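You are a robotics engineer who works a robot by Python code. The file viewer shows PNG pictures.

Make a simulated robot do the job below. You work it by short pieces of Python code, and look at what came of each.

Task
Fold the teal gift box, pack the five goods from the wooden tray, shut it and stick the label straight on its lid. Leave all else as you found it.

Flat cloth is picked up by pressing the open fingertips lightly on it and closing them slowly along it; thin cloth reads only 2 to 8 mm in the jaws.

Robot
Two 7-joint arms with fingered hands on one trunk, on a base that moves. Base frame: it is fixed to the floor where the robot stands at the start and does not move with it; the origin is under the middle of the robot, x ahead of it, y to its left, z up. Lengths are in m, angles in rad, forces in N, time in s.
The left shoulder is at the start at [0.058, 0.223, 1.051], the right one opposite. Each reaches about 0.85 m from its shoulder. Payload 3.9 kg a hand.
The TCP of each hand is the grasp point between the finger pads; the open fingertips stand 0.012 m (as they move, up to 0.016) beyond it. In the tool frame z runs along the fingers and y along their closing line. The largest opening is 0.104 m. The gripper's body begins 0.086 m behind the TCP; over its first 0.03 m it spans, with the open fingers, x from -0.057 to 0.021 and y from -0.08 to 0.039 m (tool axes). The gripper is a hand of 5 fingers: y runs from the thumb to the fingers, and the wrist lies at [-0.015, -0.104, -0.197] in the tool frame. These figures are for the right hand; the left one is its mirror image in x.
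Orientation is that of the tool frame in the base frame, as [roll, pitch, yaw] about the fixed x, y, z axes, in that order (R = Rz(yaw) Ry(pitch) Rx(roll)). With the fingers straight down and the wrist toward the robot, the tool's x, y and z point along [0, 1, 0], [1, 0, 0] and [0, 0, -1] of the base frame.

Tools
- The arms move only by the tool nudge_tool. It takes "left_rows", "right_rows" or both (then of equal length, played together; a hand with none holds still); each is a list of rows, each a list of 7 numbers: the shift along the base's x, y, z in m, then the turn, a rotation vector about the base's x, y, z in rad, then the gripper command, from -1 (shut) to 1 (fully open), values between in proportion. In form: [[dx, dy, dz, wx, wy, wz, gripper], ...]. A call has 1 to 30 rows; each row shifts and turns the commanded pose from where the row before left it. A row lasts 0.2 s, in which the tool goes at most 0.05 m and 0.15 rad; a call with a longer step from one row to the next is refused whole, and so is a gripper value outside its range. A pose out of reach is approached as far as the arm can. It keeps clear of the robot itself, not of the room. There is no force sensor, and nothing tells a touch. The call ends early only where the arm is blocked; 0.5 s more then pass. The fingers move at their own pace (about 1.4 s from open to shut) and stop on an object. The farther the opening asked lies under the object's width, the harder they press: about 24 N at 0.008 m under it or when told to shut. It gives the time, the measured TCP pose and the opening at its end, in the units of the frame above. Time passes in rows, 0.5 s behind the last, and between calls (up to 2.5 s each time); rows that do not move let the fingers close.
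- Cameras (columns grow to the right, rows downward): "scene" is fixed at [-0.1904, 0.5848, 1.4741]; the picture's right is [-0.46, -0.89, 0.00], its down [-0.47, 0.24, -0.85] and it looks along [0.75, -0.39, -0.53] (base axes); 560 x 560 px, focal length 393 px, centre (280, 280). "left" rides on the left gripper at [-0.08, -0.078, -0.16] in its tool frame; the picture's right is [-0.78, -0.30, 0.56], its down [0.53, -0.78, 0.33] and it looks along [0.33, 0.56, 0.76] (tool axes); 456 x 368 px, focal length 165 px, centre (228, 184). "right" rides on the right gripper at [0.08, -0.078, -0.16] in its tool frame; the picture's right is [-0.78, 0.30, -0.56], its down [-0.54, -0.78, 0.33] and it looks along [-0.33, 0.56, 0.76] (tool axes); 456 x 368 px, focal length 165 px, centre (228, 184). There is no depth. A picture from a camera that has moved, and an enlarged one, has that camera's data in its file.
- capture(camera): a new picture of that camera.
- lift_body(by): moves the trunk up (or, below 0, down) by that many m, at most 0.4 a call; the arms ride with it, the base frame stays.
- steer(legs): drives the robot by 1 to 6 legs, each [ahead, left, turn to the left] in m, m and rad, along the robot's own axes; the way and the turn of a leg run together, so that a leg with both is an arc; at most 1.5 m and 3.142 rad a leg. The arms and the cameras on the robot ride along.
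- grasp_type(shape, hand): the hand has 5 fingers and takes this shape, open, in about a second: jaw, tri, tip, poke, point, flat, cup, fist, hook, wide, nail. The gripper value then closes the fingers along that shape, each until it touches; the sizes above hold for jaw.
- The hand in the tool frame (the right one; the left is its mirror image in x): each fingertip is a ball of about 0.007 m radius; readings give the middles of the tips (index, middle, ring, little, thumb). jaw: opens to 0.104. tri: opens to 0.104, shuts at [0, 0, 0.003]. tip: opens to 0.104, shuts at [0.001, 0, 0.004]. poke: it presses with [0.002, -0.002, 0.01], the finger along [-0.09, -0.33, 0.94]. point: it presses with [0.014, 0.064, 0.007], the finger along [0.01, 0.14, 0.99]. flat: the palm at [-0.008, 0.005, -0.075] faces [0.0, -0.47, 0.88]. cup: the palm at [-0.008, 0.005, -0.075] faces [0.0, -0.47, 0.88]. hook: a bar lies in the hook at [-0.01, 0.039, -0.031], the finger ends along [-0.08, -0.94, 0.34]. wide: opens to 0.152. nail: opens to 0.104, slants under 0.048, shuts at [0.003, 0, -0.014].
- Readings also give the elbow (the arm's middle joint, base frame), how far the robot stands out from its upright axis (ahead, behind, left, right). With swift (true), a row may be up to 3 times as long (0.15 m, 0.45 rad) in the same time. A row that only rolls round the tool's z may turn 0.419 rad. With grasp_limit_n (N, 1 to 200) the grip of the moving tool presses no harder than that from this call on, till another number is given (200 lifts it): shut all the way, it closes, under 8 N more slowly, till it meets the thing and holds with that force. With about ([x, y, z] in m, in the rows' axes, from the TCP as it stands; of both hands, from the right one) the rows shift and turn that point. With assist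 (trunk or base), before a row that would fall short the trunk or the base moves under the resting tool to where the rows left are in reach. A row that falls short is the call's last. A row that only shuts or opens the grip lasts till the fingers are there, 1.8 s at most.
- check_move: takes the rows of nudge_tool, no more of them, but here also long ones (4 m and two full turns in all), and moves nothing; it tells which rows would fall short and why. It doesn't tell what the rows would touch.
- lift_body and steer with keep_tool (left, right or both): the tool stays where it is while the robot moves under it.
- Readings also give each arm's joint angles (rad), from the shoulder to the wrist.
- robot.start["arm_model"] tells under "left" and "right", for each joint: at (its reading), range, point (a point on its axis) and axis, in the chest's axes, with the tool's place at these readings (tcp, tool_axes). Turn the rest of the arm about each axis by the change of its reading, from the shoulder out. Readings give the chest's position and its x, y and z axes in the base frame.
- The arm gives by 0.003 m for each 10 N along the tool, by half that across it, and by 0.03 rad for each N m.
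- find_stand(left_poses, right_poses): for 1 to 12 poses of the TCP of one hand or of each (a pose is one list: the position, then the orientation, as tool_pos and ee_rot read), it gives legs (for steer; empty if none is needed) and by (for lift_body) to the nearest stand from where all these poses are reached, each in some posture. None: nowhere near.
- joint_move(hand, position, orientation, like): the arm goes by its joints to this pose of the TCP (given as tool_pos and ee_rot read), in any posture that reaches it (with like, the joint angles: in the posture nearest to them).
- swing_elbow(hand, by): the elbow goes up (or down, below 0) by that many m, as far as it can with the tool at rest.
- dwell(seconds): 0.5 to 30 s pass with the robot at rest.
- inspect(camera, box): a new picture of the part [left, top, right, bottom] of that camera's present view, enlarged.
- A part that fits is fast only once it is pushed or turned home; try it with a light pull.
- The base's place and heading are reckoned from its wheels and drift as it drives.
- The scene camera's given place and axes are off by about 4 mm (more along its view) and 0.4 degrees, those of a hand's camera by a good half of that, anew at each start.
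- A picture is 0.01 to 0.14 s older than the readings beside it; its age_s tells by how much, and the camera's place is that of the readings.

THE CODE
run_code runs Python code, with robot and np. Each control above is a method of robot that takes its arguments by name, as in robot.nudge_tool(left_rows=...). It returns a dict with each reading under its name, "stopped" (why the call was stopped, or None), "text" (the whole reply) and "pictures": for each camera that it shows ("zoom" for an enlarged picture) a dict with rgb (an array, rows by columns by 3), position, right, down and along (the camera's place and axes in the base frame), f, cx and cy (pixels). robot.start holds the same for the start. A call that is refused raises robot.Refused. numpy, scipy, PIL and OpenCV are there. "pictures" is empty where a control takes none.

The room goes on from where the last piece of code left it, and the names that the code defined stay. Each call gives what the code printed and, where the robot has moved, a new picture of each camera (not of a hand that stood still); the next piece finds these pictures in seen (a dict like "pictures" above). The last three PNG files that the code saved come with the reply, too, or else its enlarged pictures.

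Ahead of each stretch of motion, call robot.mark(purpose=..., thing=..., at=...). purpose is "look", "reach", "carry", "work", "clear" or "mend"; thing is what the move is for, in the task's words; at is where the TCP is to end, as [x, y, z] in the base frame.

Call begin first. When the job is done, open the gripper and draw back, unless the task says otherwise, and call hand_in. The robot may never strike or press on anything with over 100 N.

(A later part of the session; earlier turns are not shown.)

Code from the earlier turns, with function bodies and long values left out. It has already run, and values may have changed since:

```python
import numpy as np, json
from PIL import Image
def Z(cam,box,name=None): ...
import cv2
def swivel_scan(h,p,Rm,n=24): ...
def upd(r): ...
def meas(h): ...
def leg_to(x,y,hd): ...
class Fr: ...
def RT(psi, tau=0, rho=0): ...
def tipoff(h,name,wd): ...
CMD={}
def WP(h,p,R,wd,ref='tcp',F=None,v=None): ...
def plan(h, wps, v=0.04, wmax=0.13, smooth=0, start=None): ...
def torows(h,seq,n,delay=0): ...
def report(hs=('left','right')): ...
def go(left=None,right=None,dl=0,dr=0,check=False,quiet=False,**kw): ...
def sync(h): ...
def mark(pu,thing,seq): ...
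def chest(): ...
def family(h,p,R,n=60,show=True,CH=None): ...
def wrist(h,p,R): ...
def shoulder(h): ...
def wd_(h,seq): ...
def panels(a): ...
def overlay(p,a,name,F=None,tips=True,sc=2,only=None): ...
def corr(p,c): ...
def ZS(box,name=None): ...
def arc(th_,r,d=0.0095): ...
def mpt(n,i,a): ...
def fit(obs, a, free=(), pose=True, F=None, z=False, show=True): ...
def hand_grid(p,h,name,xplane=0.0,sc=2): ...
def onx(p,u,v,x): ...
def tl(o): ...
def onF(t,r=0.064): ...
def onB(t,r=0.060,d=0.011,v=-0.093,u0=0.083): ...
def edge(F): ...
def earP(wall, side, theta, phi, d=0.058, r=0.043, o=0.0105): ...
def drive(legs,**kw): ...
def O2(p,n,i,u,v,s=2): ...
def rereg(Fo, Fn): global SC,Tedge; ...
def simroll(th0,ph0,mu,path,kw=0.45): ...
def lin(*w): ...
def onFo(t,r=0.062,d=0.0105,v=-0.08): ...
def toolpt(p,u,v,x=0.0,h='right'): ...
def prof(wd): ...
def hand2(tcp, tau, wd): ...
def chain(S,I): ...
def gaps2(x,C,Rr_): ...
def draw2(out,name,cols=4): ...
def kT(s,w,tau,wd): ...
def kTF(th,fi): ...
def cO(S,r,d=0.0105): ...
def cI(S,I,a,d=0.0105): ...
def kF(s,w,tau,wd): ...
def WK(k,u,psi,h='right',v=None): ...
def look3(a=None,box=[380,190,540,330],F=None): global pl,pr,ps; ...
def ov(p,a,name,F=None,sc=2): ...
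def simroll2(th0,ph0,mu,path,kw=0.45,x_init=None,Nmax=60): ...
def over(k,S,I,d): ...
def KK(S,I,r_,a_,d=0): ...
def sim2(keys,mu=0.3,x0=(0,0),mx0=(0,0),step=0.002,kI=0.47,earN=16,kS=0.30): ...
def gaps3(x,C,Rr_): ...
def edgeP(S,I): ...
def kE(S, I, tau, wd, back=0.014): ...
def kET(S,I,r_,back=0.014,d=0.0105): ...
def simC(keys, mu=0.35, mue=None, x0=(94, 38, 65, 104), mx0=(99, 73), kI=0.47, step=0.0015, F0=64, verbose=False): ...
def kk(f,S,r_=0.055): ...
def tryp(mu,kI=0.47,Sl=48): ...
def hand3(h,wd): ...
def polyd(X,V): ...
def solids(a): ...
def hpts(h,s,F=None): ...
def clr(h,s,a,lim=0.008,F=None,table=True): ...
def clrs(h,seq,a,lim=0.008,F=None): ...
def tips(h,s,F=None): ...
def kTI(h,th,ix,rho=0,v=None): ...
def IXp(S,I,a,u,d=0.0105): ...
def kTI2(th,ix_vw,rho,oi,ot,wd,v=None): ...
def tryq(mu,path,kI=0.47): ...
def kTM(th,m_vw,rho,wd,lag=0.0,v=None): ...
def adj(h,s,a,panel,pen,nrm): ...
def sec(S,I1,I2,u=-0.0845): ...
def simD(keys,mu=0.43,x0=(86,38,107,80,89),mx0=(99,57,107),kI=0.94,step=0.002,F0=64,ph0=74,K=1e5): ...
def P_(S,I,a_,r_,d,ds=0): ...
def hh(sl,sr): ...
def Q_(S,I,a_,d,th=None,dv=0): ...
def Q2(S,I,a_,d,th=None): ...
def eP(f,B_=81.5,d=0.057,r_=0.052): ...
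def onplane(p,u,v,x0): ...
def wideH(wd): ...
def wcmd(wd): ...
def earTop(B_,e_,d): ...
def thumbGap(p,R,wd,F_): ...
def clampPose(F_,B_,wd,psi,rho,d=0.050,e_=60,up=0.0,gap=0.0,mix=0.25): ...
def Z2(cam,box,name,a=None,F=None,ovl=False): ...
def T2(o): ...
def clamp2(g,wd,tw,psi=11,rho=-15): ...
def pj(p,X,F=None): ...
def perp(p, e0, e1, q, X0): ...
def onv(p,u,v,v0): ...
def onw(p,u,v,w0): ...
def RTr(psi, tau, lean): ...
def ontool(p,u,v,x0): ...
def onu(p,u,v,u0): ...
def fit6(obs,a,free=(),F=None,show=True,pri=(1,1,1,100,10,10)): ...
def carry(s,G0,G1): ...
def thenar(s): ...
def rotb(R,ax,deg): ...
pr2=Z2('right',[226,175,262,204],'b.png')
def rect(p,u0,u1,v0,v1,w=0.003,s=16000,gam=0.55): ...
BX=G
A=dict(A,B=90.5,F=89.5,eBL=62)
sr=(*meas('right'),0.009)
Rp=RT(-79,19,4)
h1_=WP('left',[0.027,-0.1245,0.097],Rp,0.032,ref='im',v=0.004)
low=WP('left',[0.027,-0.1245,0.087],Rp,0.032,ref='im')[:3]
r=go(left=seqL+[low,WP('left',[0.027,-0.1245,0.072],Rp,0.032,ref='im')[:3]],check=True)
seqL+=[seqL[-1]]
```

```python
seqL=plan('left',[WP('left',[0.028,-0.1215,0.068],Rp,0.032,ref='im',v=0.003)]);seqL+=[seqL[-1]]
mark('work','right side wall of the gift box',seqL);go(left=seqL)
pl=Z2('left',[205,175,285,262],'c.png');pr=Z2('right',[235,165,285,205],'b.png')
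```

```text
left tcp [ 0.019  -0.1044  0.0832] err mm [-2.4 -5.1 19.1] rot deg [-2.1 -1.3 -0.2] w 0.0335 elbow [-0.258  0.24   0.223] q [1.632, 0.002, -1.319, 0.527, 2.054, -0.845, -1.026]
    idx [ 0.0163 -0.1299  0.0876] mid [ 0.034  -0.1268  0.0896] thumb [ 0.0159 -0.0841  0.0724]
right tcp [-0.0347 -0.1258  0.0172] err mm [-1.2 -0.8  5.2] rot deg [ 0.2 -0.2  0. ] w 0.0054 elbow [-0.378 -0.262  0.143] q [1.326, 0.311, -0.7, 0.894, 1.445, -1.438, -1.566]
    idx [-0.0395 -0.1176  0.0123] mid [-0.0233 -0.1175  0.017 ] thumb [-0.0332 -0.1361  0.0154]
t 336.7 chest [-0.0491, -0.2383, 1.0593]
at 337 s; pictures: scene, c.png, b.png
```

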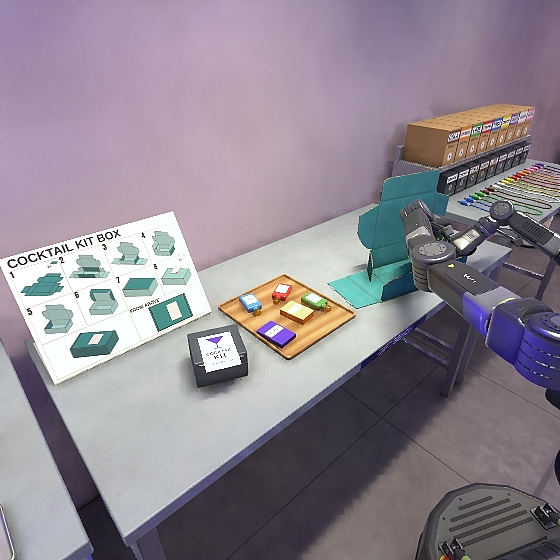

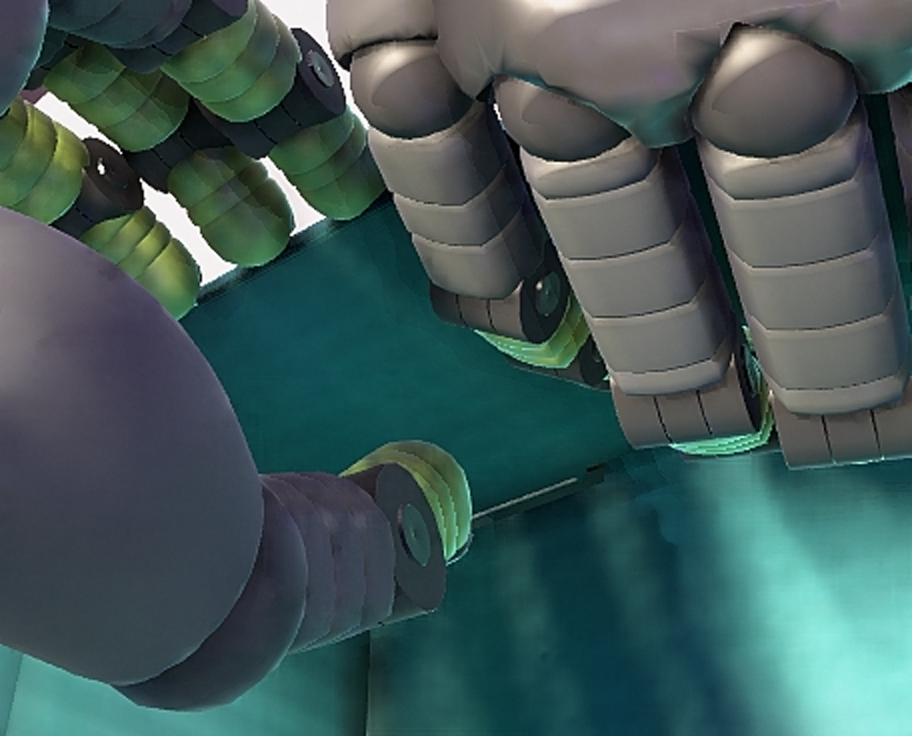

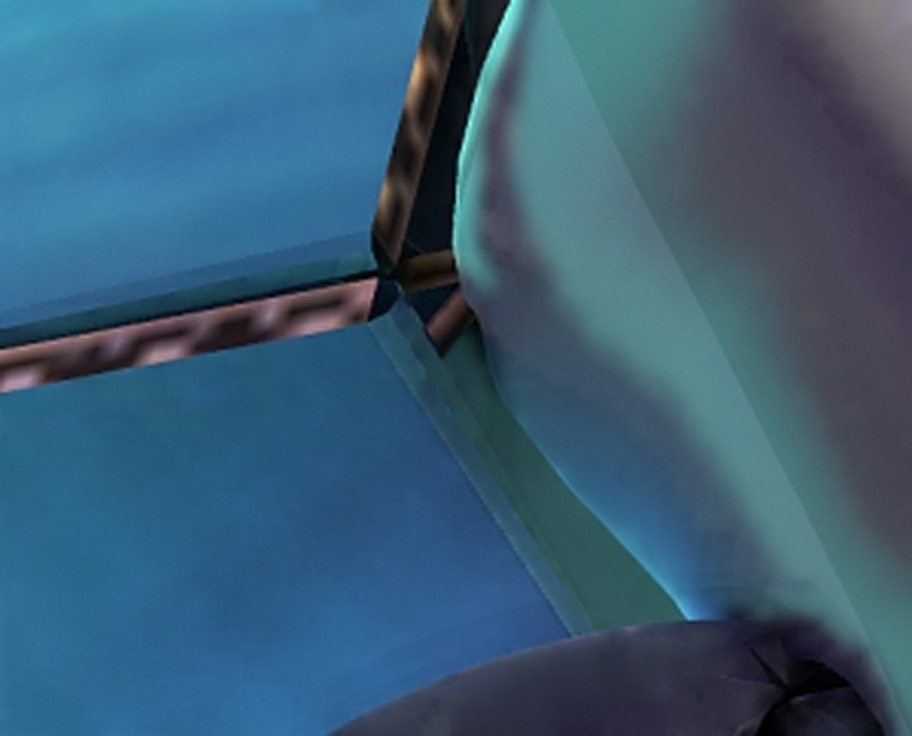

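```python
S_in=onu(pr2,243,281,-0.0845);print('S top inner',S_in)
for px in[(268,276),(318,333)]:
    print(px,[np.round(onv(pr2,*px,S_in[1]+d),4) for d in(0.0002,0.0016,0.003)])
print('F top corner inner',onu(pr2,280,262,-0.0832),'outer',onu(pr2,238,216,-0.086))
print('link underside',onu(pr2,325,362,-0.080),onu(pr2,432,228,-0.080),'top',onu(pr2,342,385,-0.080),onu(pr2,468,240,-0.080))
print('now: S top',onu(pr,378,278,-0.0845),onu(pr,368,320,-0.0845),'link',onu(pr,442,356,-0.080),onu(pr,476,321,-0.080),onu(pr,427,330,-0.080),onu(pr,462,290,-0.080))
im=cv2.resize(pr2['rgb'][90:220,90:260],None,fx=6,fy=6,interpolation=cv2.INTER_CUBIC);Image.fromarray(np.clip(255*(im/255.)**0.6,0,255).astype(np.uint8)).save('a.png')
pl=Z2('left',[240,222,275,250],'c.png');Image.fromarray(np.clip(255*(cv2.resize(pl['rgb'],None,fx=2,fy=2,interpolation=cv2.INTER_CUBIC)/255.)**0.6,0,255).astype(np.uint8)).save('c.png')
print(BX.b(pl['position']))
```

```text
S top inner [-0.0845     -0.12777241  0.08352336]
(268, 276) [array([-0.0843, -0.1276,  0.0843]), array([-0.0829, -0.1262,  0.0826]), array([-0.0814, -0.1248,  0.0809])]
(318, 333) [array([-0.0815, -0.1276,  0.0842]), array([-0.08  , -0.1262,  0.0825]), array([-0.0785, -0.1248,  0.0808])]
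F top corner inner [-0.0832     -0.12598454  0.08325634] outer [-0.086      -0.12651787  0.08392832]
link underside [-0.08       -0.12741335  0.08327416] [-0.08       -0.12252423  0.08558411] top [-0.08       -0.12844685  0.08437292] [-0.08       -0.12328656  0.08728107]
now: S top [-0.0845     -0.13013192  0.08181081] [-0.0845     -0.13248926  0.08184475] link [-0.08       -0.13072965  0.08275216] [-0.08       -0.12902112  0.08399059] [-0.08       -0.12903826  0.0817343 ] [-0.08       -0.12701171  0.08297846]
[-0.09698654  0.00586366  0.19509989]
at 337 s; pictures: a.png, c.png
```

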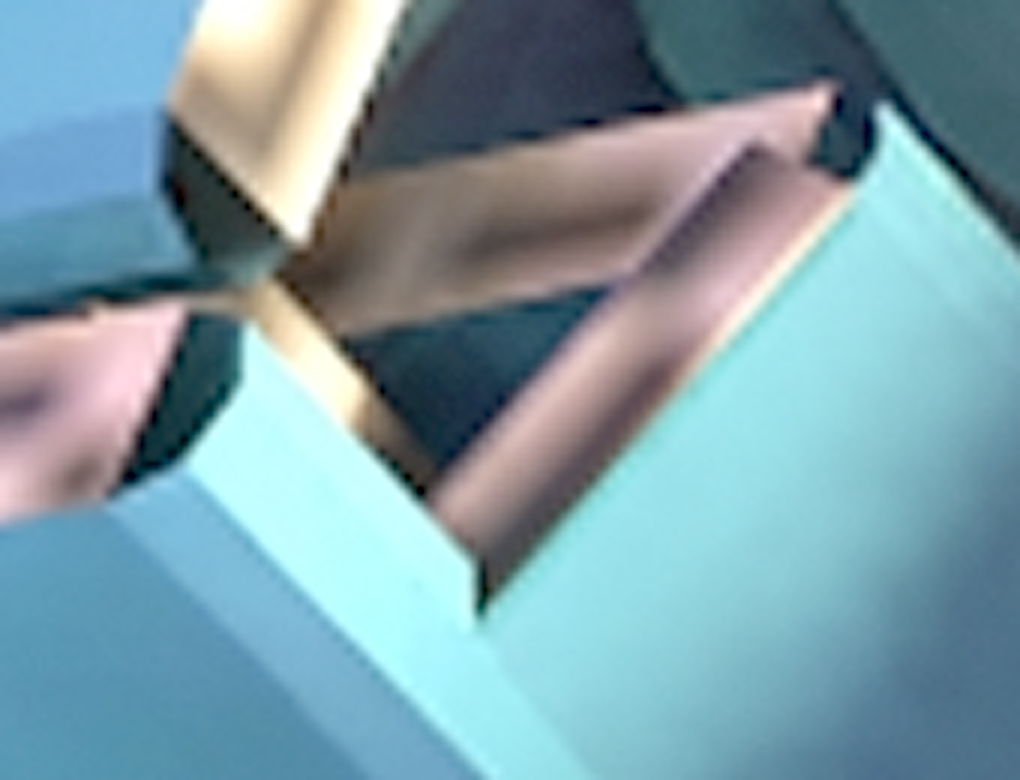

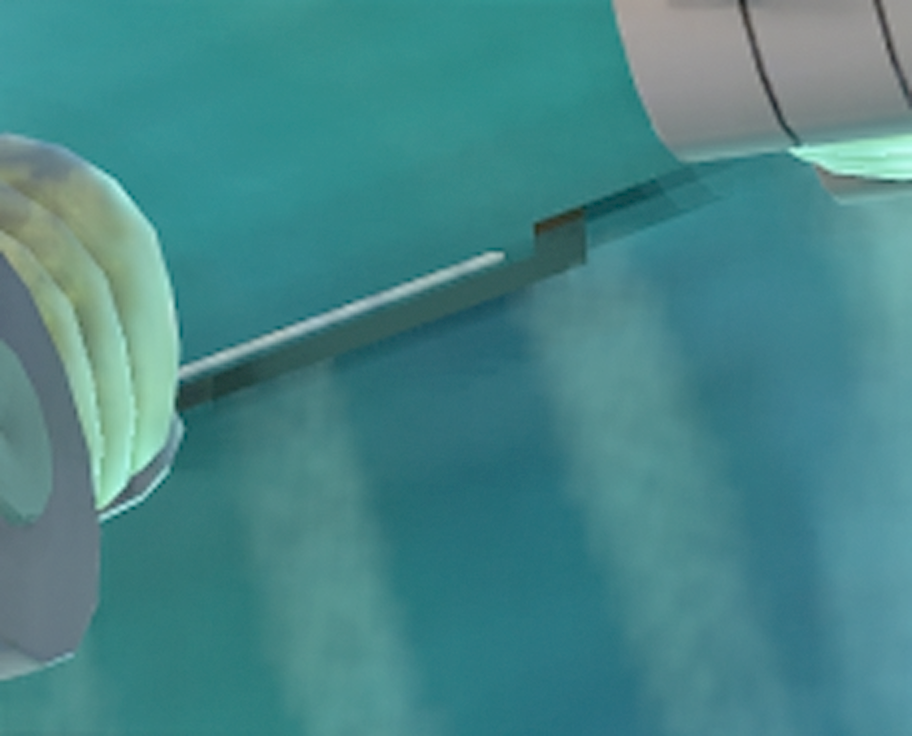

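```python
def tabview(name='c.png',box=[240,222,275,250]):
    p=Z('left',box);Image.fromarray(np.clip(255*(cv2.resize(p['rgb'],None,fx=2,fy=2,interpolation=cv2.INTER_CUBIC)/255.)**0.6,0,255).astype(np.uint8)).save(name);return p
pl_before=pl;pr_before=pr
seqR=[tuple(CMD['right'])]*4
mark('work','right side wall of the gift box',seqR);go(right=seqR,grasp_limit_n=3)
pl=tabview();pr=Z2('right',[235,165,285,205],'b.png')
```

```text
left tcp [ 0.0183 -0.1055  0.084 ] err mm [-3.1 -6.2 19.9] rot deg [-2.2 -1.4 -0.3] w 0.0314 elbow [-0.255  0.239  0.226] q [1.634, 0.0, -1.319, 0.527, 2.054, -0.843, -1.026]
    idx [ 0.0154 -0.128   0.0877] mid [ 0.0342 -0.1278  0.0909] thumb [ 0.0152 -0.0852  0.0732]
right tcp [-0.0351 -0.1263  0.0157] err mm [-1.6 -1.3  3.7] rot deg [ 0.1 -0.2  0.1] w 0.0066 elbow [-0.378 -0.262  0.143] q [1.326, 0.311, -0.702, 0.897, 1.445, -1.44, -1.562]
    idx [-0.0394 -0.116   0.0111] mid [-0.0235 -0.1172  0.0165] thumb [-0.0326 -0.1385  0.0122]
t 338.1 chest [-0.0493, -0.2387, 1.0593]
at 338 s; pictures: scene, c.png, b.png
```

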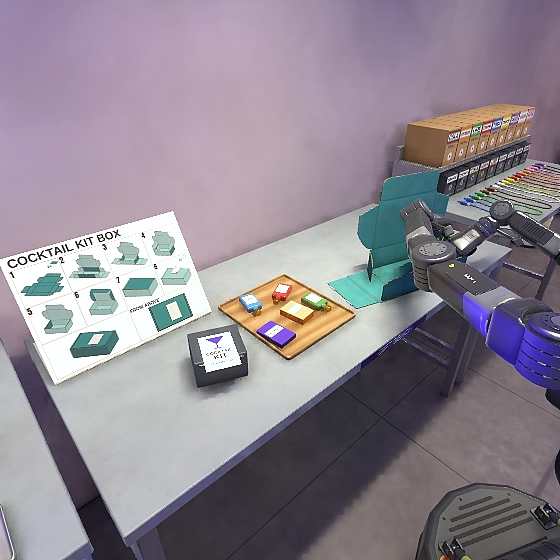

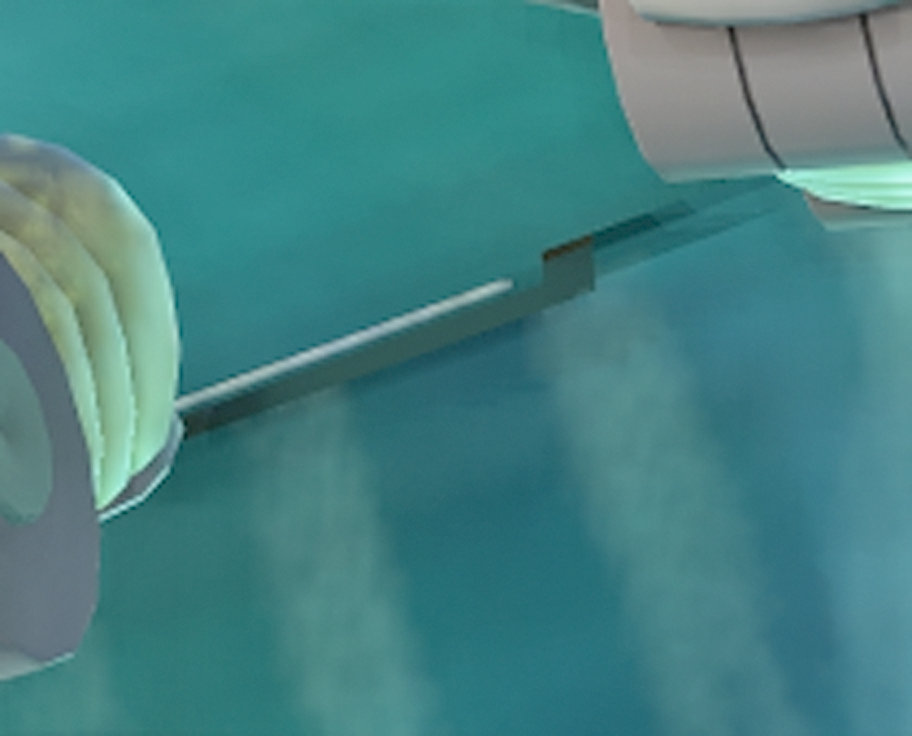

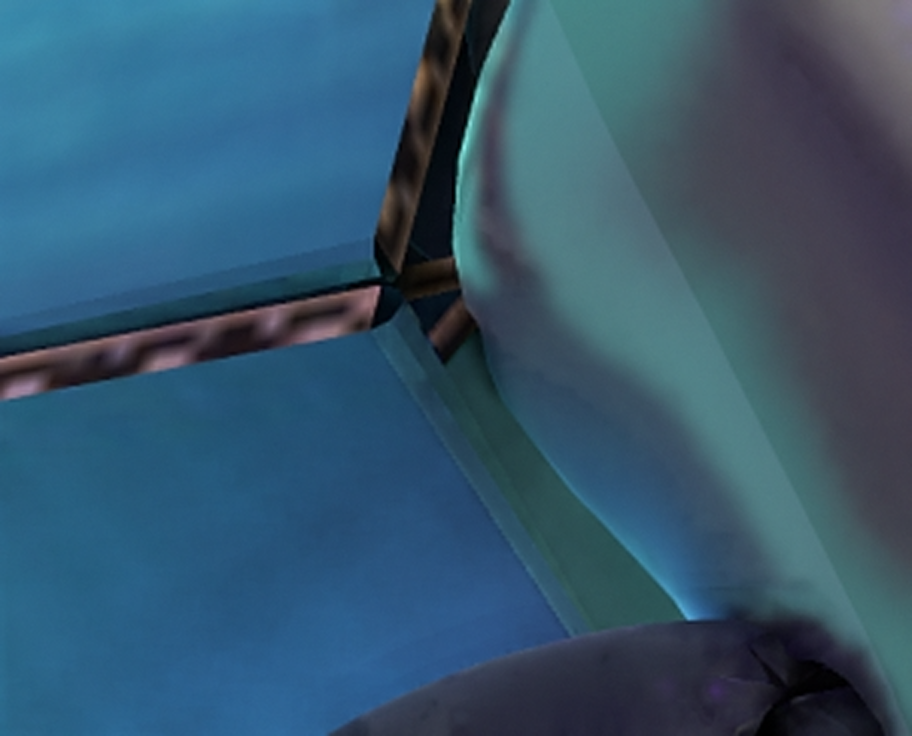

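```python
seqR=plan('right',[(CMD['right'][0]+BX.R@np.array([0,0,0.007]),CMD['right'][1],0.019,0.003)]);seqR+=[seqR[-1]]
mark('work','right side wall of the gift box',seqR);r=go(right=seqR,grasp_limit_n=200);print(r['text'])
pl=tabview();pr=Z2('right',[215,160,285,216],'b.png')
```

```text
left tcp [ 0.0188 -0.1072  0.0838] err mm [-2.6 -7.9 19.7] rot deg [-2.1 -1.5 -0.4] w 0.0312 elbow [-0.255  0.239  0.226] q [1.634, 0.0, -1.319, 0.527, 2.054, -0.843, -1.026]
    idx [ 0.0158 -0.1297  0.0874] mid [ 0.034  -0.1285  0.0897] thumb [ 0.0158 -0.0869  0.073 ]
right tcp [-0.034  -0.1241  0.0189] err mm [-0.5  0.9 -0.1] rot deg [ 0.1 -0.1  0.2] w 0.0191 elbow [-0.377 -0.263  0.143] q [1.332, 0.307, -0.7, 0.901, 1.442, -1.443, -1.555]
    idx [-0.0388 -0.1082  0.0135] mid [-0.0237 -0.1082  0.021 ] thumb [-0.0323 -0.1422  0.0159]
t 340.2 chest [-0.0489, -0.239, 1.0593]
time_s: 340.2
left_tool_pos: [0.6227, -0.4502, 0.8838]
left_ee_rot: [2.768, -0.089, 0.187]
left_width: 0.0312
left_shape: jaw
left_fingertips: [[-0.0068, 0.0216, 0.0039], [0.0114, 0.0239, 0.0041], [0.0263, 0.0235, -0.0002], [0.0416, 0.0249, -0.012], [-0.0001, -0.0231, 0.0026]]
left_joint angles: [1.634, 0.0, -1.319, 0.527, 2.054, -0.843, -1.026]
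left_elbow: [0.3494, -0.1042, 1.0261]
right_tool_pos: [0.5699, -0.467, 0.8189]
right_ee_rot: [3.101, 0.351, -3.111]
right_width: 0.0191
right_shape: jaw
right_fingertips: [[0.0059, 0.0159, 0.0042], [-0.0108, 0.0155, 0.0023], [-0.0273, 0.0168, -0.0002], [-0.0434, 0.0188, -0.0121], [0.0, -0.0183, 0.0025]]
right_joint angles: [1.332, 0.307, -0.7, 0.901, 1.442, -1.443, -1.555]
right_elbow: [0.2267, -0.6054, 0.9428]
right joints allow a turn about the tool's z of: [4.189, -0.524]
trunk travel left (down, up): [-0.176, 0.215]
robot x, y, heading: [-0.0631, -0.2363, -0.181]
stands out: [0.773, 0.424, 0.279, 0.388]
chest position: [-0.0489, -0.239, 1.0593]
chest axes: [[0.9702, -0.1781, -0.1641], [0.1809, 0.9835, 0.0016], [0.1611, -0.0313, 0.9864]]
at 340 s; pictures: scene, right, c.png, b.png
```

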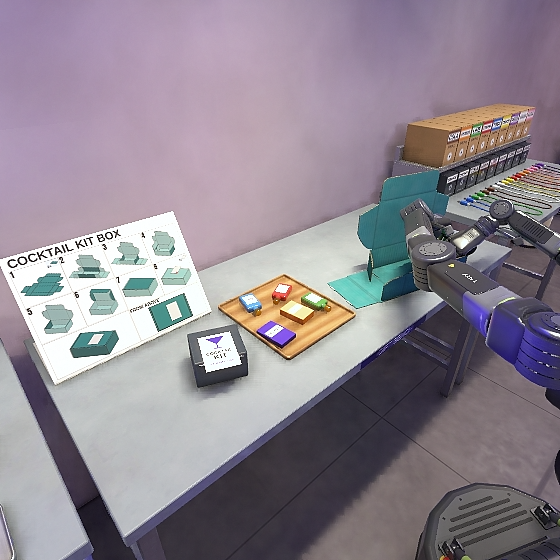

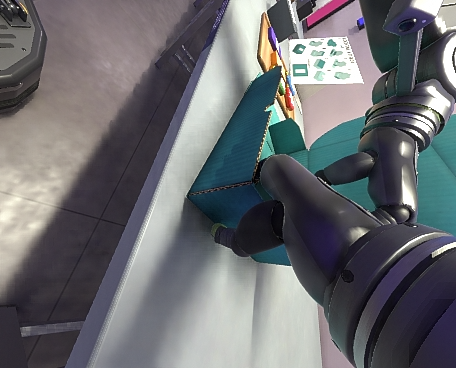

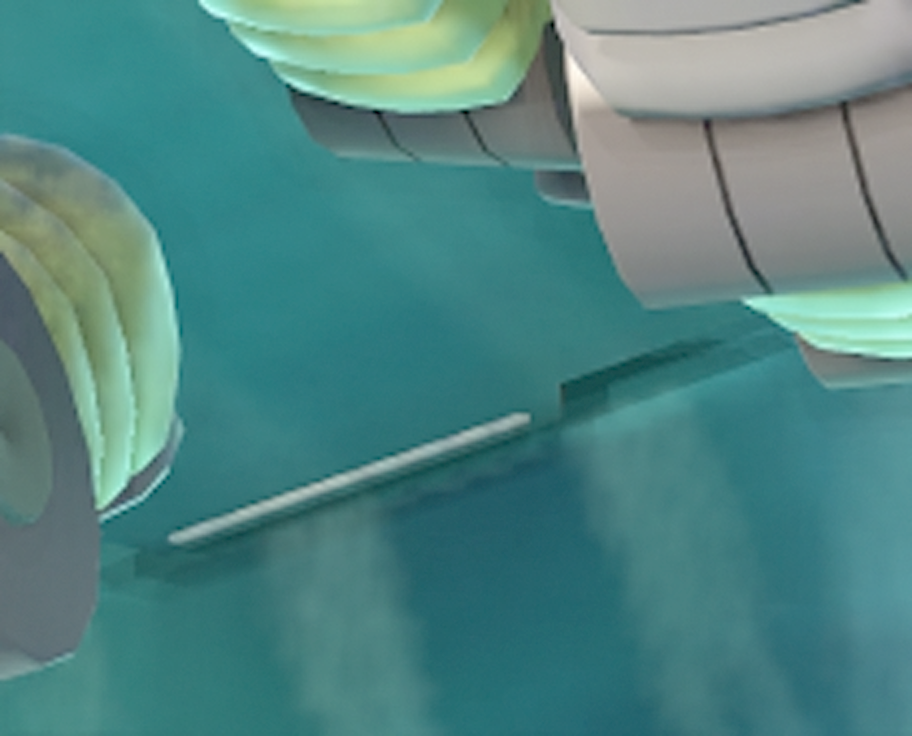

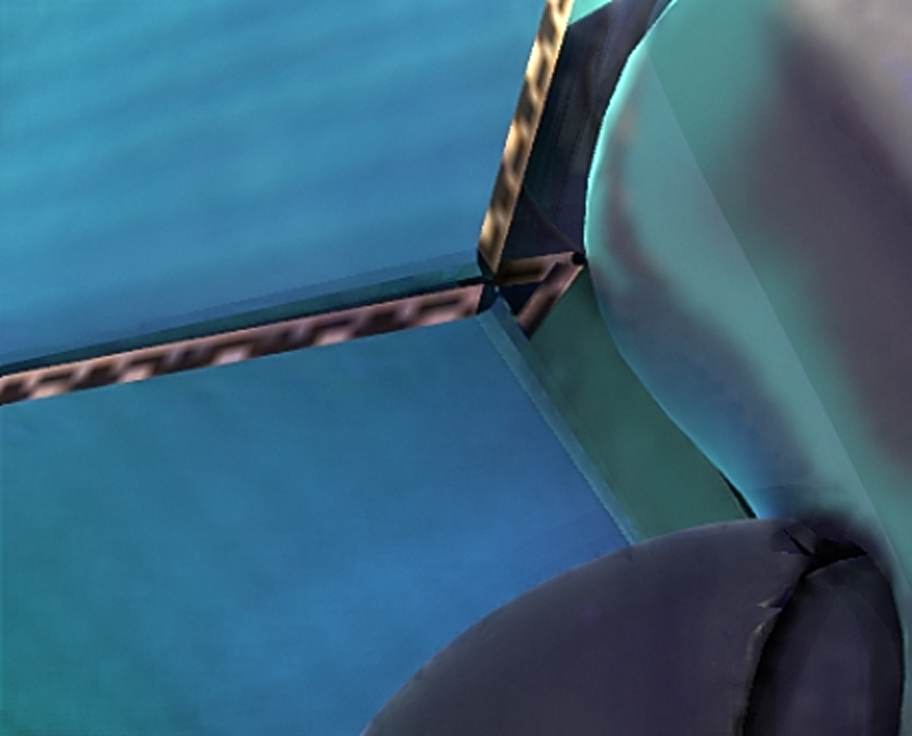

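```python
pr=Z2('right',[244,172,272,195],'b.png')
pl=Z2('left',[205,183,245,215],'c.png')
```

```text
at 340 s; pictures: b.png, c.png
```

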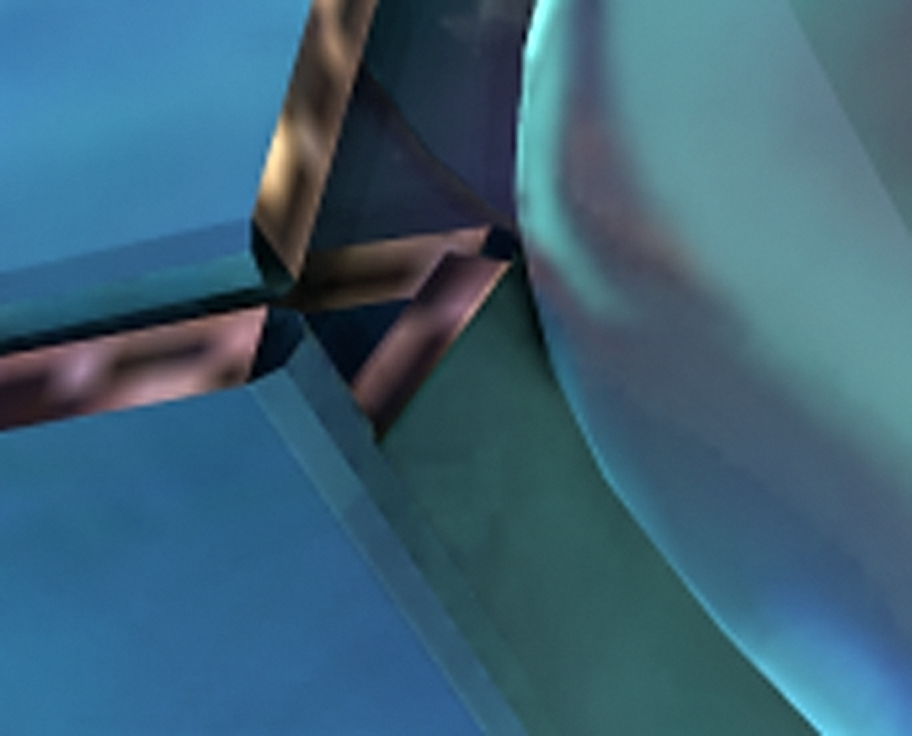

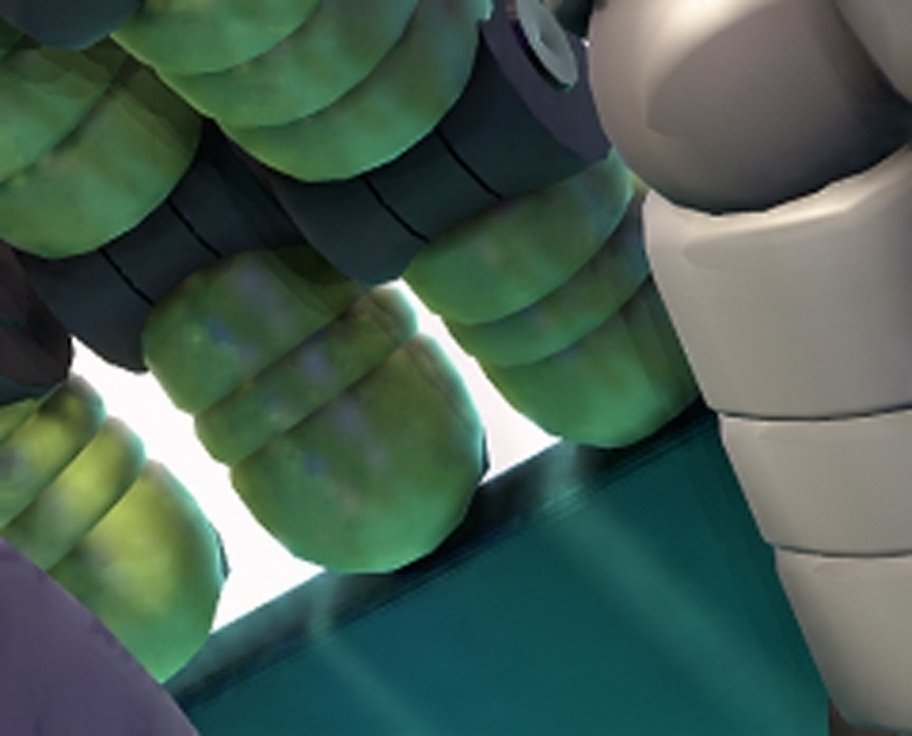

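```python
def ang(a,b): d=b-a;return round(float(np.degrees(np.arctan2(d[2],d[1]))),1),round(float(np.hypot(d[1],d[2])*1e3),2)
for u0 in(-0.0845,-0.087):
    u1=u0+0.0045
    a,b=onu(pr,380,442,u1),onu(pr,512,262,u1);c,d=onu(pr,354,392,u1),onu(pr,450,252,u1)
    s0,s1,s2_=onu(pr,0,432,u0),onu(pr,246,384,u0),onu(pr,266,308,u0)
    i0,i1=onu(pr,308,252,u1),onu(pr,490,226,u1)
    print('link top',ang(a,b),'under',ang(c,d),'S',ang(s0,s1),'S thick',ang(s1,s2_),'I',ang(i0,i1));print(np.round([a,b,s1,s2_,i1],4))
print('earlier:');a,b=onu(pr2,342,385,-0.08),onu(pr2,468,240,-0.08);print(ang(a,b),ang(onu(pr2,0,382,-0.0845),onu(pr2,220,346,-0.0845)),ang(onu(pr2,300,240,-0.08),onu(pr2,457,209,-0.08)))
```

```text
link top (24.7, 5.83) under (22.1, 4.56) S (88.9, 6.63) S thick (-0.6, 2.41) I (93.8, 5.07)
[[-0.08   -0.131   0.0825]
 [-0.08   -0.1258  0.0849]
 [-0.0845 -0.133   0.0816]
 [-0.0845 -0.1305  0.0816]
 [-0.08   -0.1243  0.0841]]
link top (24.7, 5.65) under (22.1, 4.42) S (88.9, 6.41) S thick (-0.6, 2.33) I (93.8, 4.91)
[[-0.0825 -0.1336  0.0842]
 [-0.0825 -0.1284  0.0866]
 [-0.087  -0.1355  0.0835]
 [-0.087  -0.1332  0.0835]
 [-0.0825 -0.1271  0.0858]]
earlier:
(29.4, 5.92) (89.4, 9.11) (88.5, 6.29)
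at 340 s; pictures: none, as the robot has not moved
```

```python
p_,R_,_=CMD['right']
seqR=[(p_+BX.R@np.array([0,-0.0005,0.0005]),R_,0.014),(p_+BX.R@np.array([0,-0.001,0.001]),R_,0.009),(p_+BX.R@np.array([0,-0.001,0.001]),R_,0.004),(p_+BX.R@np.array([0,-0.001,0.001]),R_,0.0)]
seqR+=[seqR[-1]]
mark('work','right side wall of the gift box',seqR);r=go(right=seqR)
pl=tabview();pr=Z2('right',[244,172,272,195],'b.png')
```

```text
left tcp [ 0.0195 -0.1015  0.0629] err mm [-1.9 -2.2 -1.2] rot deg [-0.  -0.1 -0.3] w 0.0284 elbow [-0.255  0.239  0.22 ] q [1.625, -0.003, -1.34, 0.518, 2.039, -0.855, -1.012]
    idx [ 0.0183 -0.1262  0.0667] mid [ 0.0338 -0.1225  0.0659] thumb [ 0.0162 -0.0808  0.0529]
right tcp [-0.0345 -0.1255  0.0201] err mm [-1.   0.5  0.1] rot deg [-0.2  0.   0.8] w 0.0106 elbow [-0.38  -0.261  0.142] q [1.332, 0.312, -0.702, 0.918, 1.443, -1.452, -1.552]
    idx [-0.0393 -0.1153  0.0156] mid [-0.0238 -0.112   0.0217] thumb [-0.0334 -0.1335  0.0191]
t 342.3 chest [-0.0433, -0.2392, 1.0574]
at 342 s; pictures: scene, right, left, c.png, b.png
```

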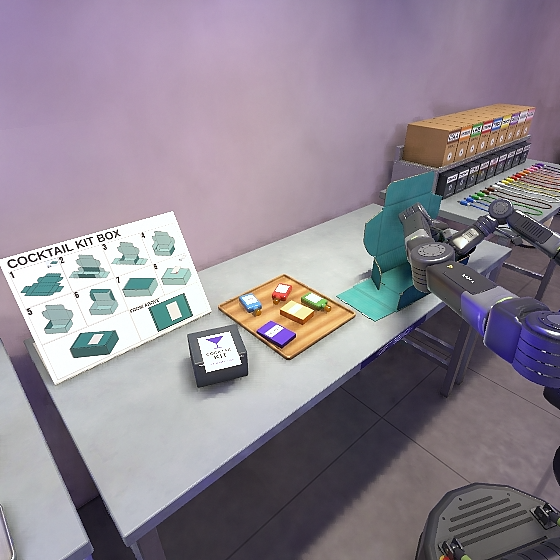

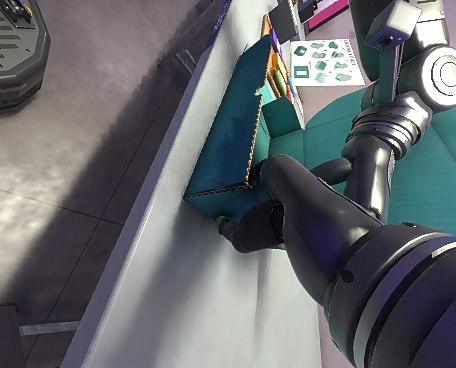

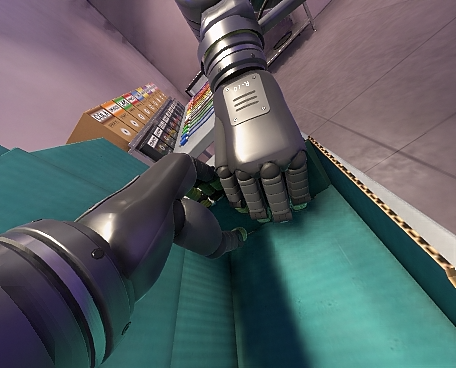

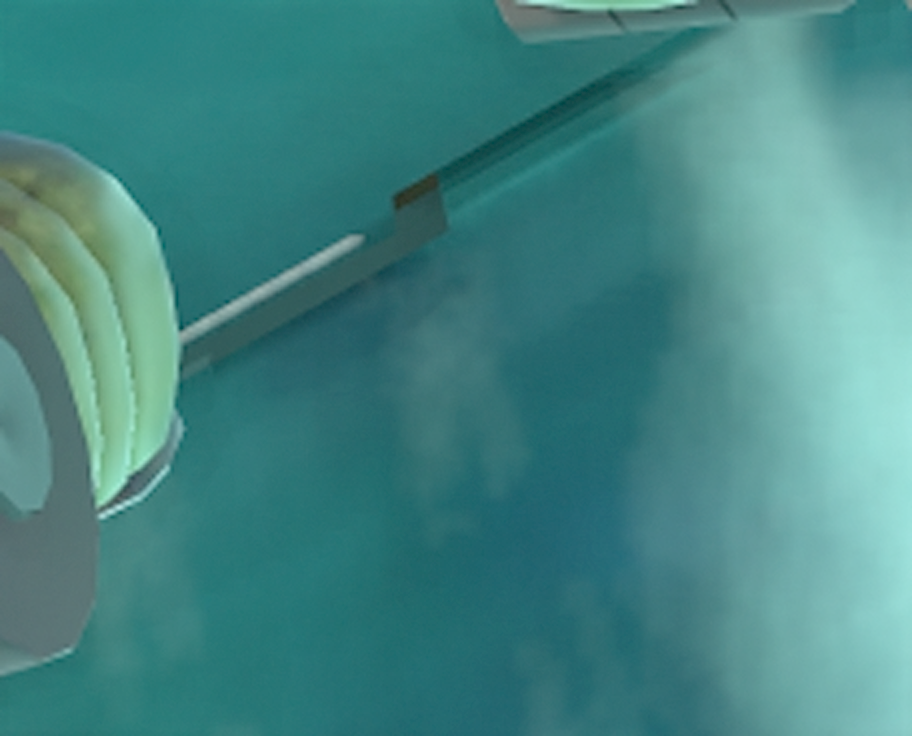

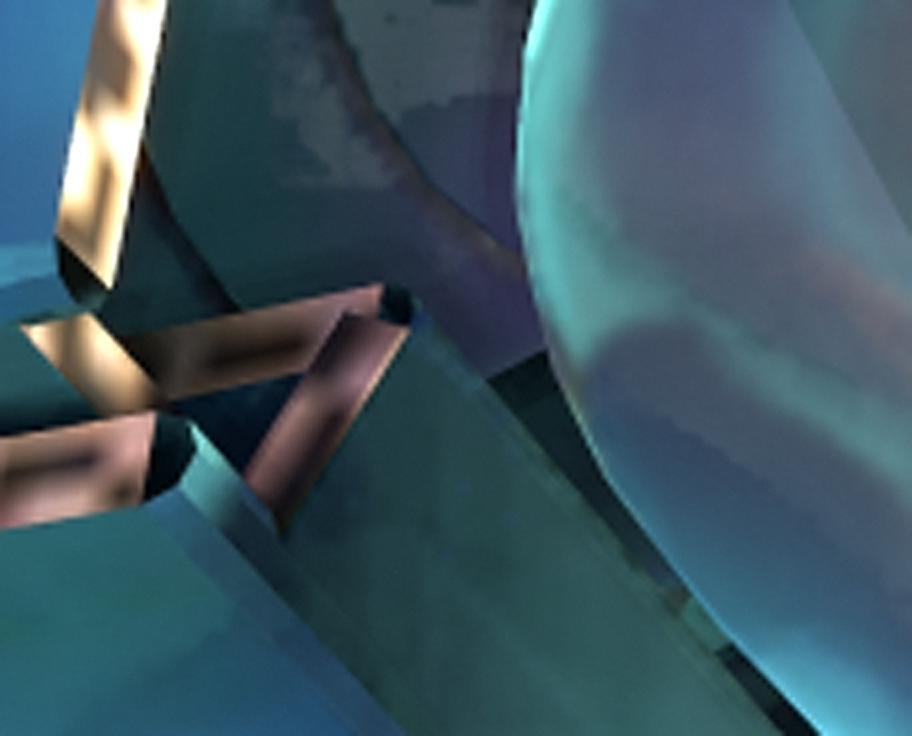

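```python
ps=Z2('scene',[315,160,495,340],'a.png');pl=Z2('left',[150,120,400,322],'c.png');pr=Z2('right',[150,20,400,290],'b.png')
```

```text
at 342 s; pictures: a.png, c.png, b.png
```

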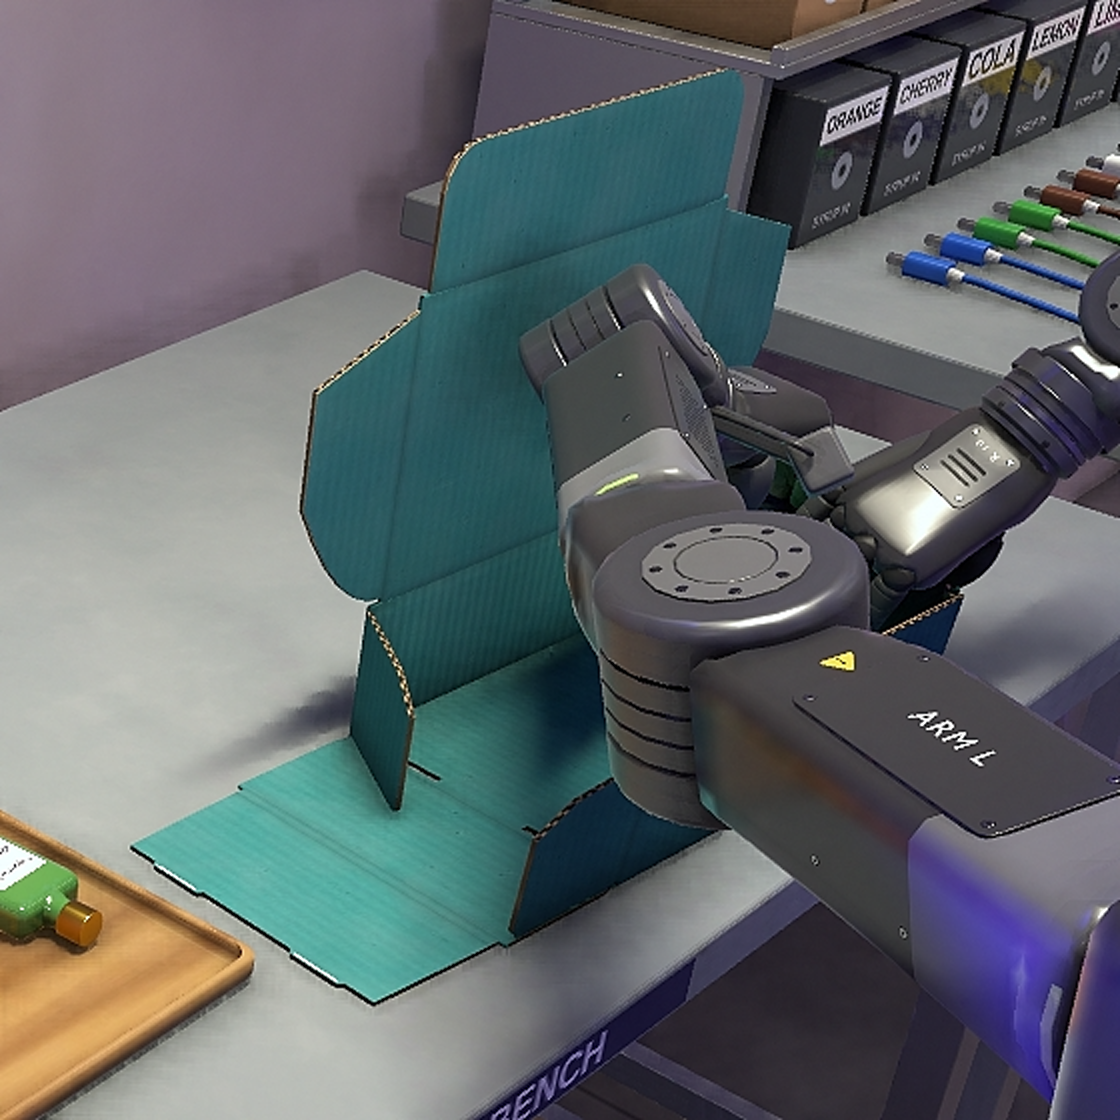

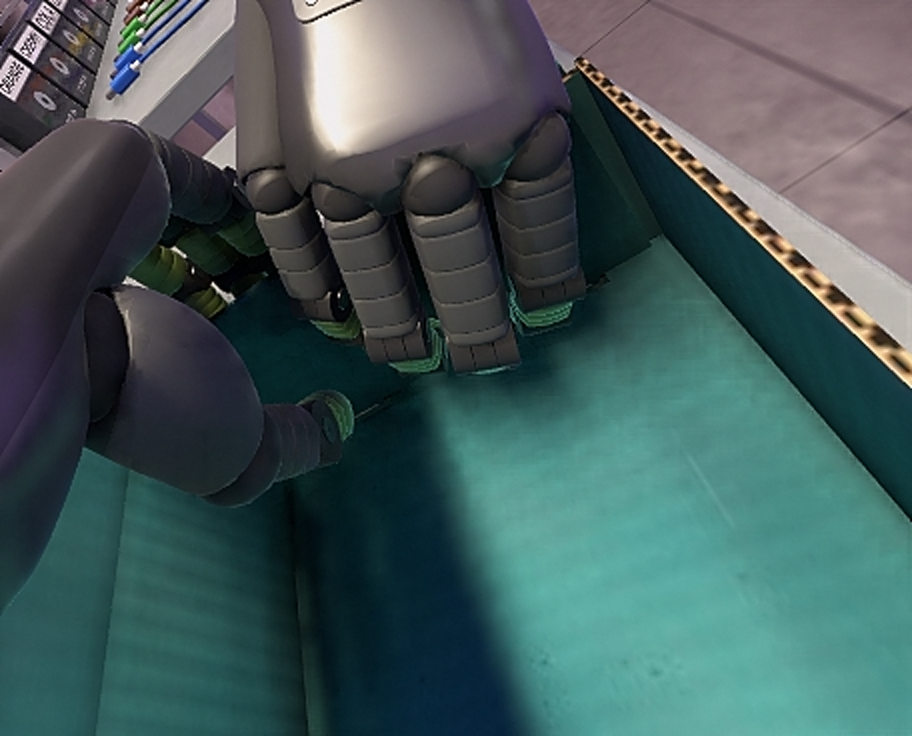

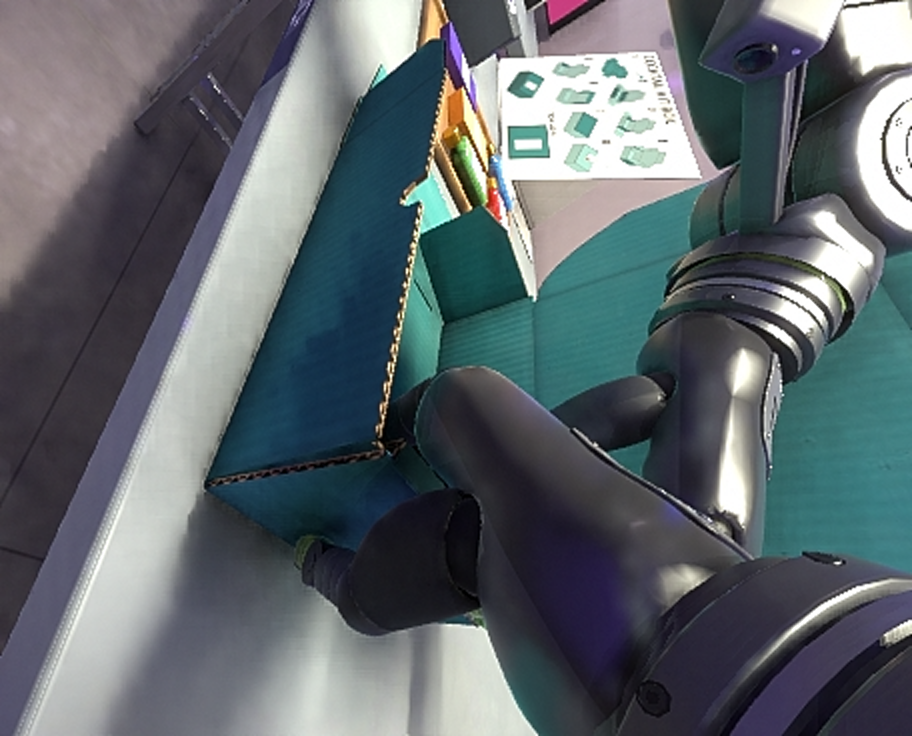

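```python
pr2=Z2('right',[244,172,272,195],'d.png')
obs=[O2(ps,'IL',1,374,1001),O2(ps,'IL',2,132,848),O2(ps,'SL',2,238,787),O2(ps,'eBL',1,398,808),O2(ps,'eBL',2,411,712),O2(ps,'lid',2,421,297),O2(ps,'lid',3,728,196),O2(ps,'fR',4,791,224),O2(ps,'fL',4,317,391),O2(ps,'eFL',2,536,834),O2(ps,'eFL',1,513,934),
     O2(pr,'SR',0,207,484),O2(pr,'SR',1,384,451)]
G,b=fit6(obs,A,['F','B','eBL','lid'],pri=(1,1,1,400,30,10))
overlay(ps,b,'a.png',F=G)
BXs=BX;BX=G
a,b_=onu(pr2,283,535,-0.08),onu(pr2,410,325,-0.08);print('link',ang(a,b_),'S',ang(onu(pr2,0,526,-0.0845),onu(pr2,145,500,-0.0845)),'I',ang(onu(pr2,140,338,-0.08),onu(pr2,382,283,-0.08)),np.round([a,b_],4))
report();BX=BXs
```

```text
shift [-0.0227  0.0058  0.0014] turn 9.47 roll,pitch [-0.17  0.1 ] {'F': 86.4, 'B': 89.0, 'eBL': 58.5, 'lid': 2.1} res mm [ 1.1 -0.   0.  -1.4  0.9 -1.6  0.   0.5  0.  -0.2  1.3  0.9 -1.1 -0.2
 -0.7  0.  -0.3  1.5 -0.4  0.7 -1.3 -0.5 -1.6 -0.5  1.  -0.2]
link (25.7, 6.0) S (89.2, 3.85) I (87.5, 6.58) [[-0.08   -0.1293  0.0803]
 [-0.08   -0.1239  0.0829]]
left tcp [ 0.0238 -0.113   0.0612] err mm [-2.2 -1.9 -1.2] rot deg [-0.1 -0.1 -0.3] w 0.0284 elbow [-0.191  0.267  0.219] q [1.625, -0.003, -1.34, 0.518, 2.039, -0.855, -1.012]
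    idx [ 0.0186 -0.1372  0.0649] mid [ 0.0344 -0.136   0.0642] thumb [ 0.024  -0.092   0.0513]
right tcp [-0.0333 -0.1276  0.0183] err mm [-0.9  0.6  0.1] rot deg [-0.2  0.1  0.8] w 0.0106 elbow [-0.397 -0.205  0.139] q [1.332, 0.312, -0.702, 0.918, 1.443, -1.452, -1.552]
    idx [-0.0363 -0.1167  0.0138] mid [-0.0206 -0.1161  0.0199] thumb [-0.0336 -0.1357  0.0172]
t 342.3 chest [-0.0433, -0.2392, 1.0574]
at 342 s; pictures: d.png, a.png
```

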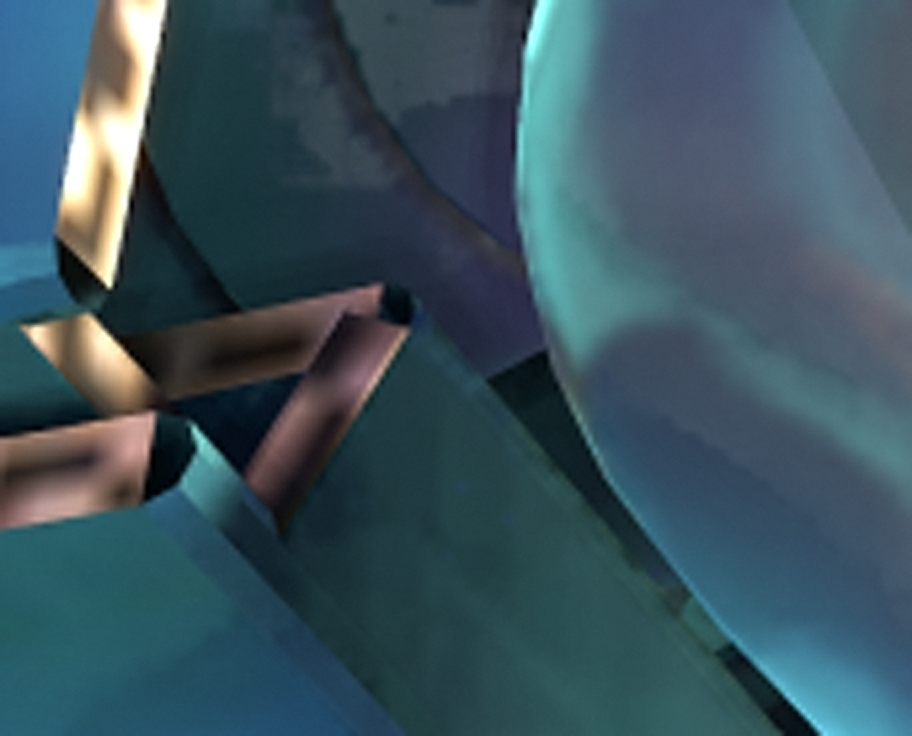

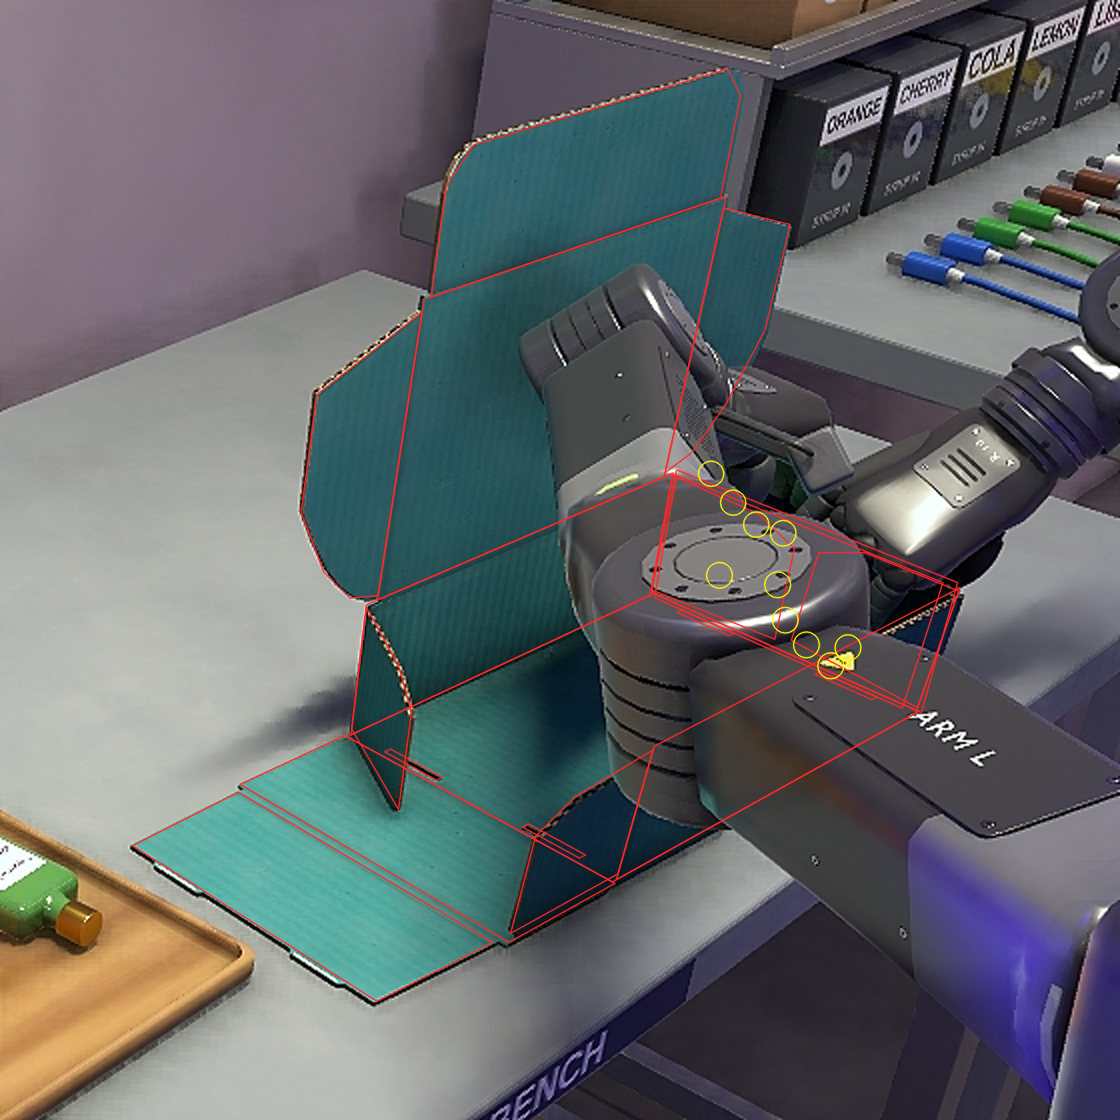

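```python
Gold=BXs;Gnew=G
pnow=tabview('c.png',[232,212,267,240])
BX=Gold;a_=rect(pl_before,0.015,0.06,-0.134,-0.114,s=24000);print(BX.b(pl_before['position']))
BX=Gnew;b_=rect(pnow,0.015,0.06,-0.134,-0.114,s=24000);print(BX.b(pnow['position']))
im=np.vstack([a_,b_])
for k in range(2):
    for v in np.arange(-0.134,-0.114,0.001):
        y=int((v+0.134)*24000)+k*a_.shape[0];cv2.line(im,(0,y),(12 if round(v*1000)%5 else 30,y),(255,0,0),1)
        if round(v*1000)%5==0: cv2.putText(im,'%d'%round(v*1000),(32,y+5),0,0.5,(255,255,0),1)
Image.fromarray(im).save('a.png')
```

```text
[-0.09698654  0.00586366  0.19509989]
[-0.07064545  0.00961675  0.18260286]
at 342 s; pictures: c.png, a.png
```

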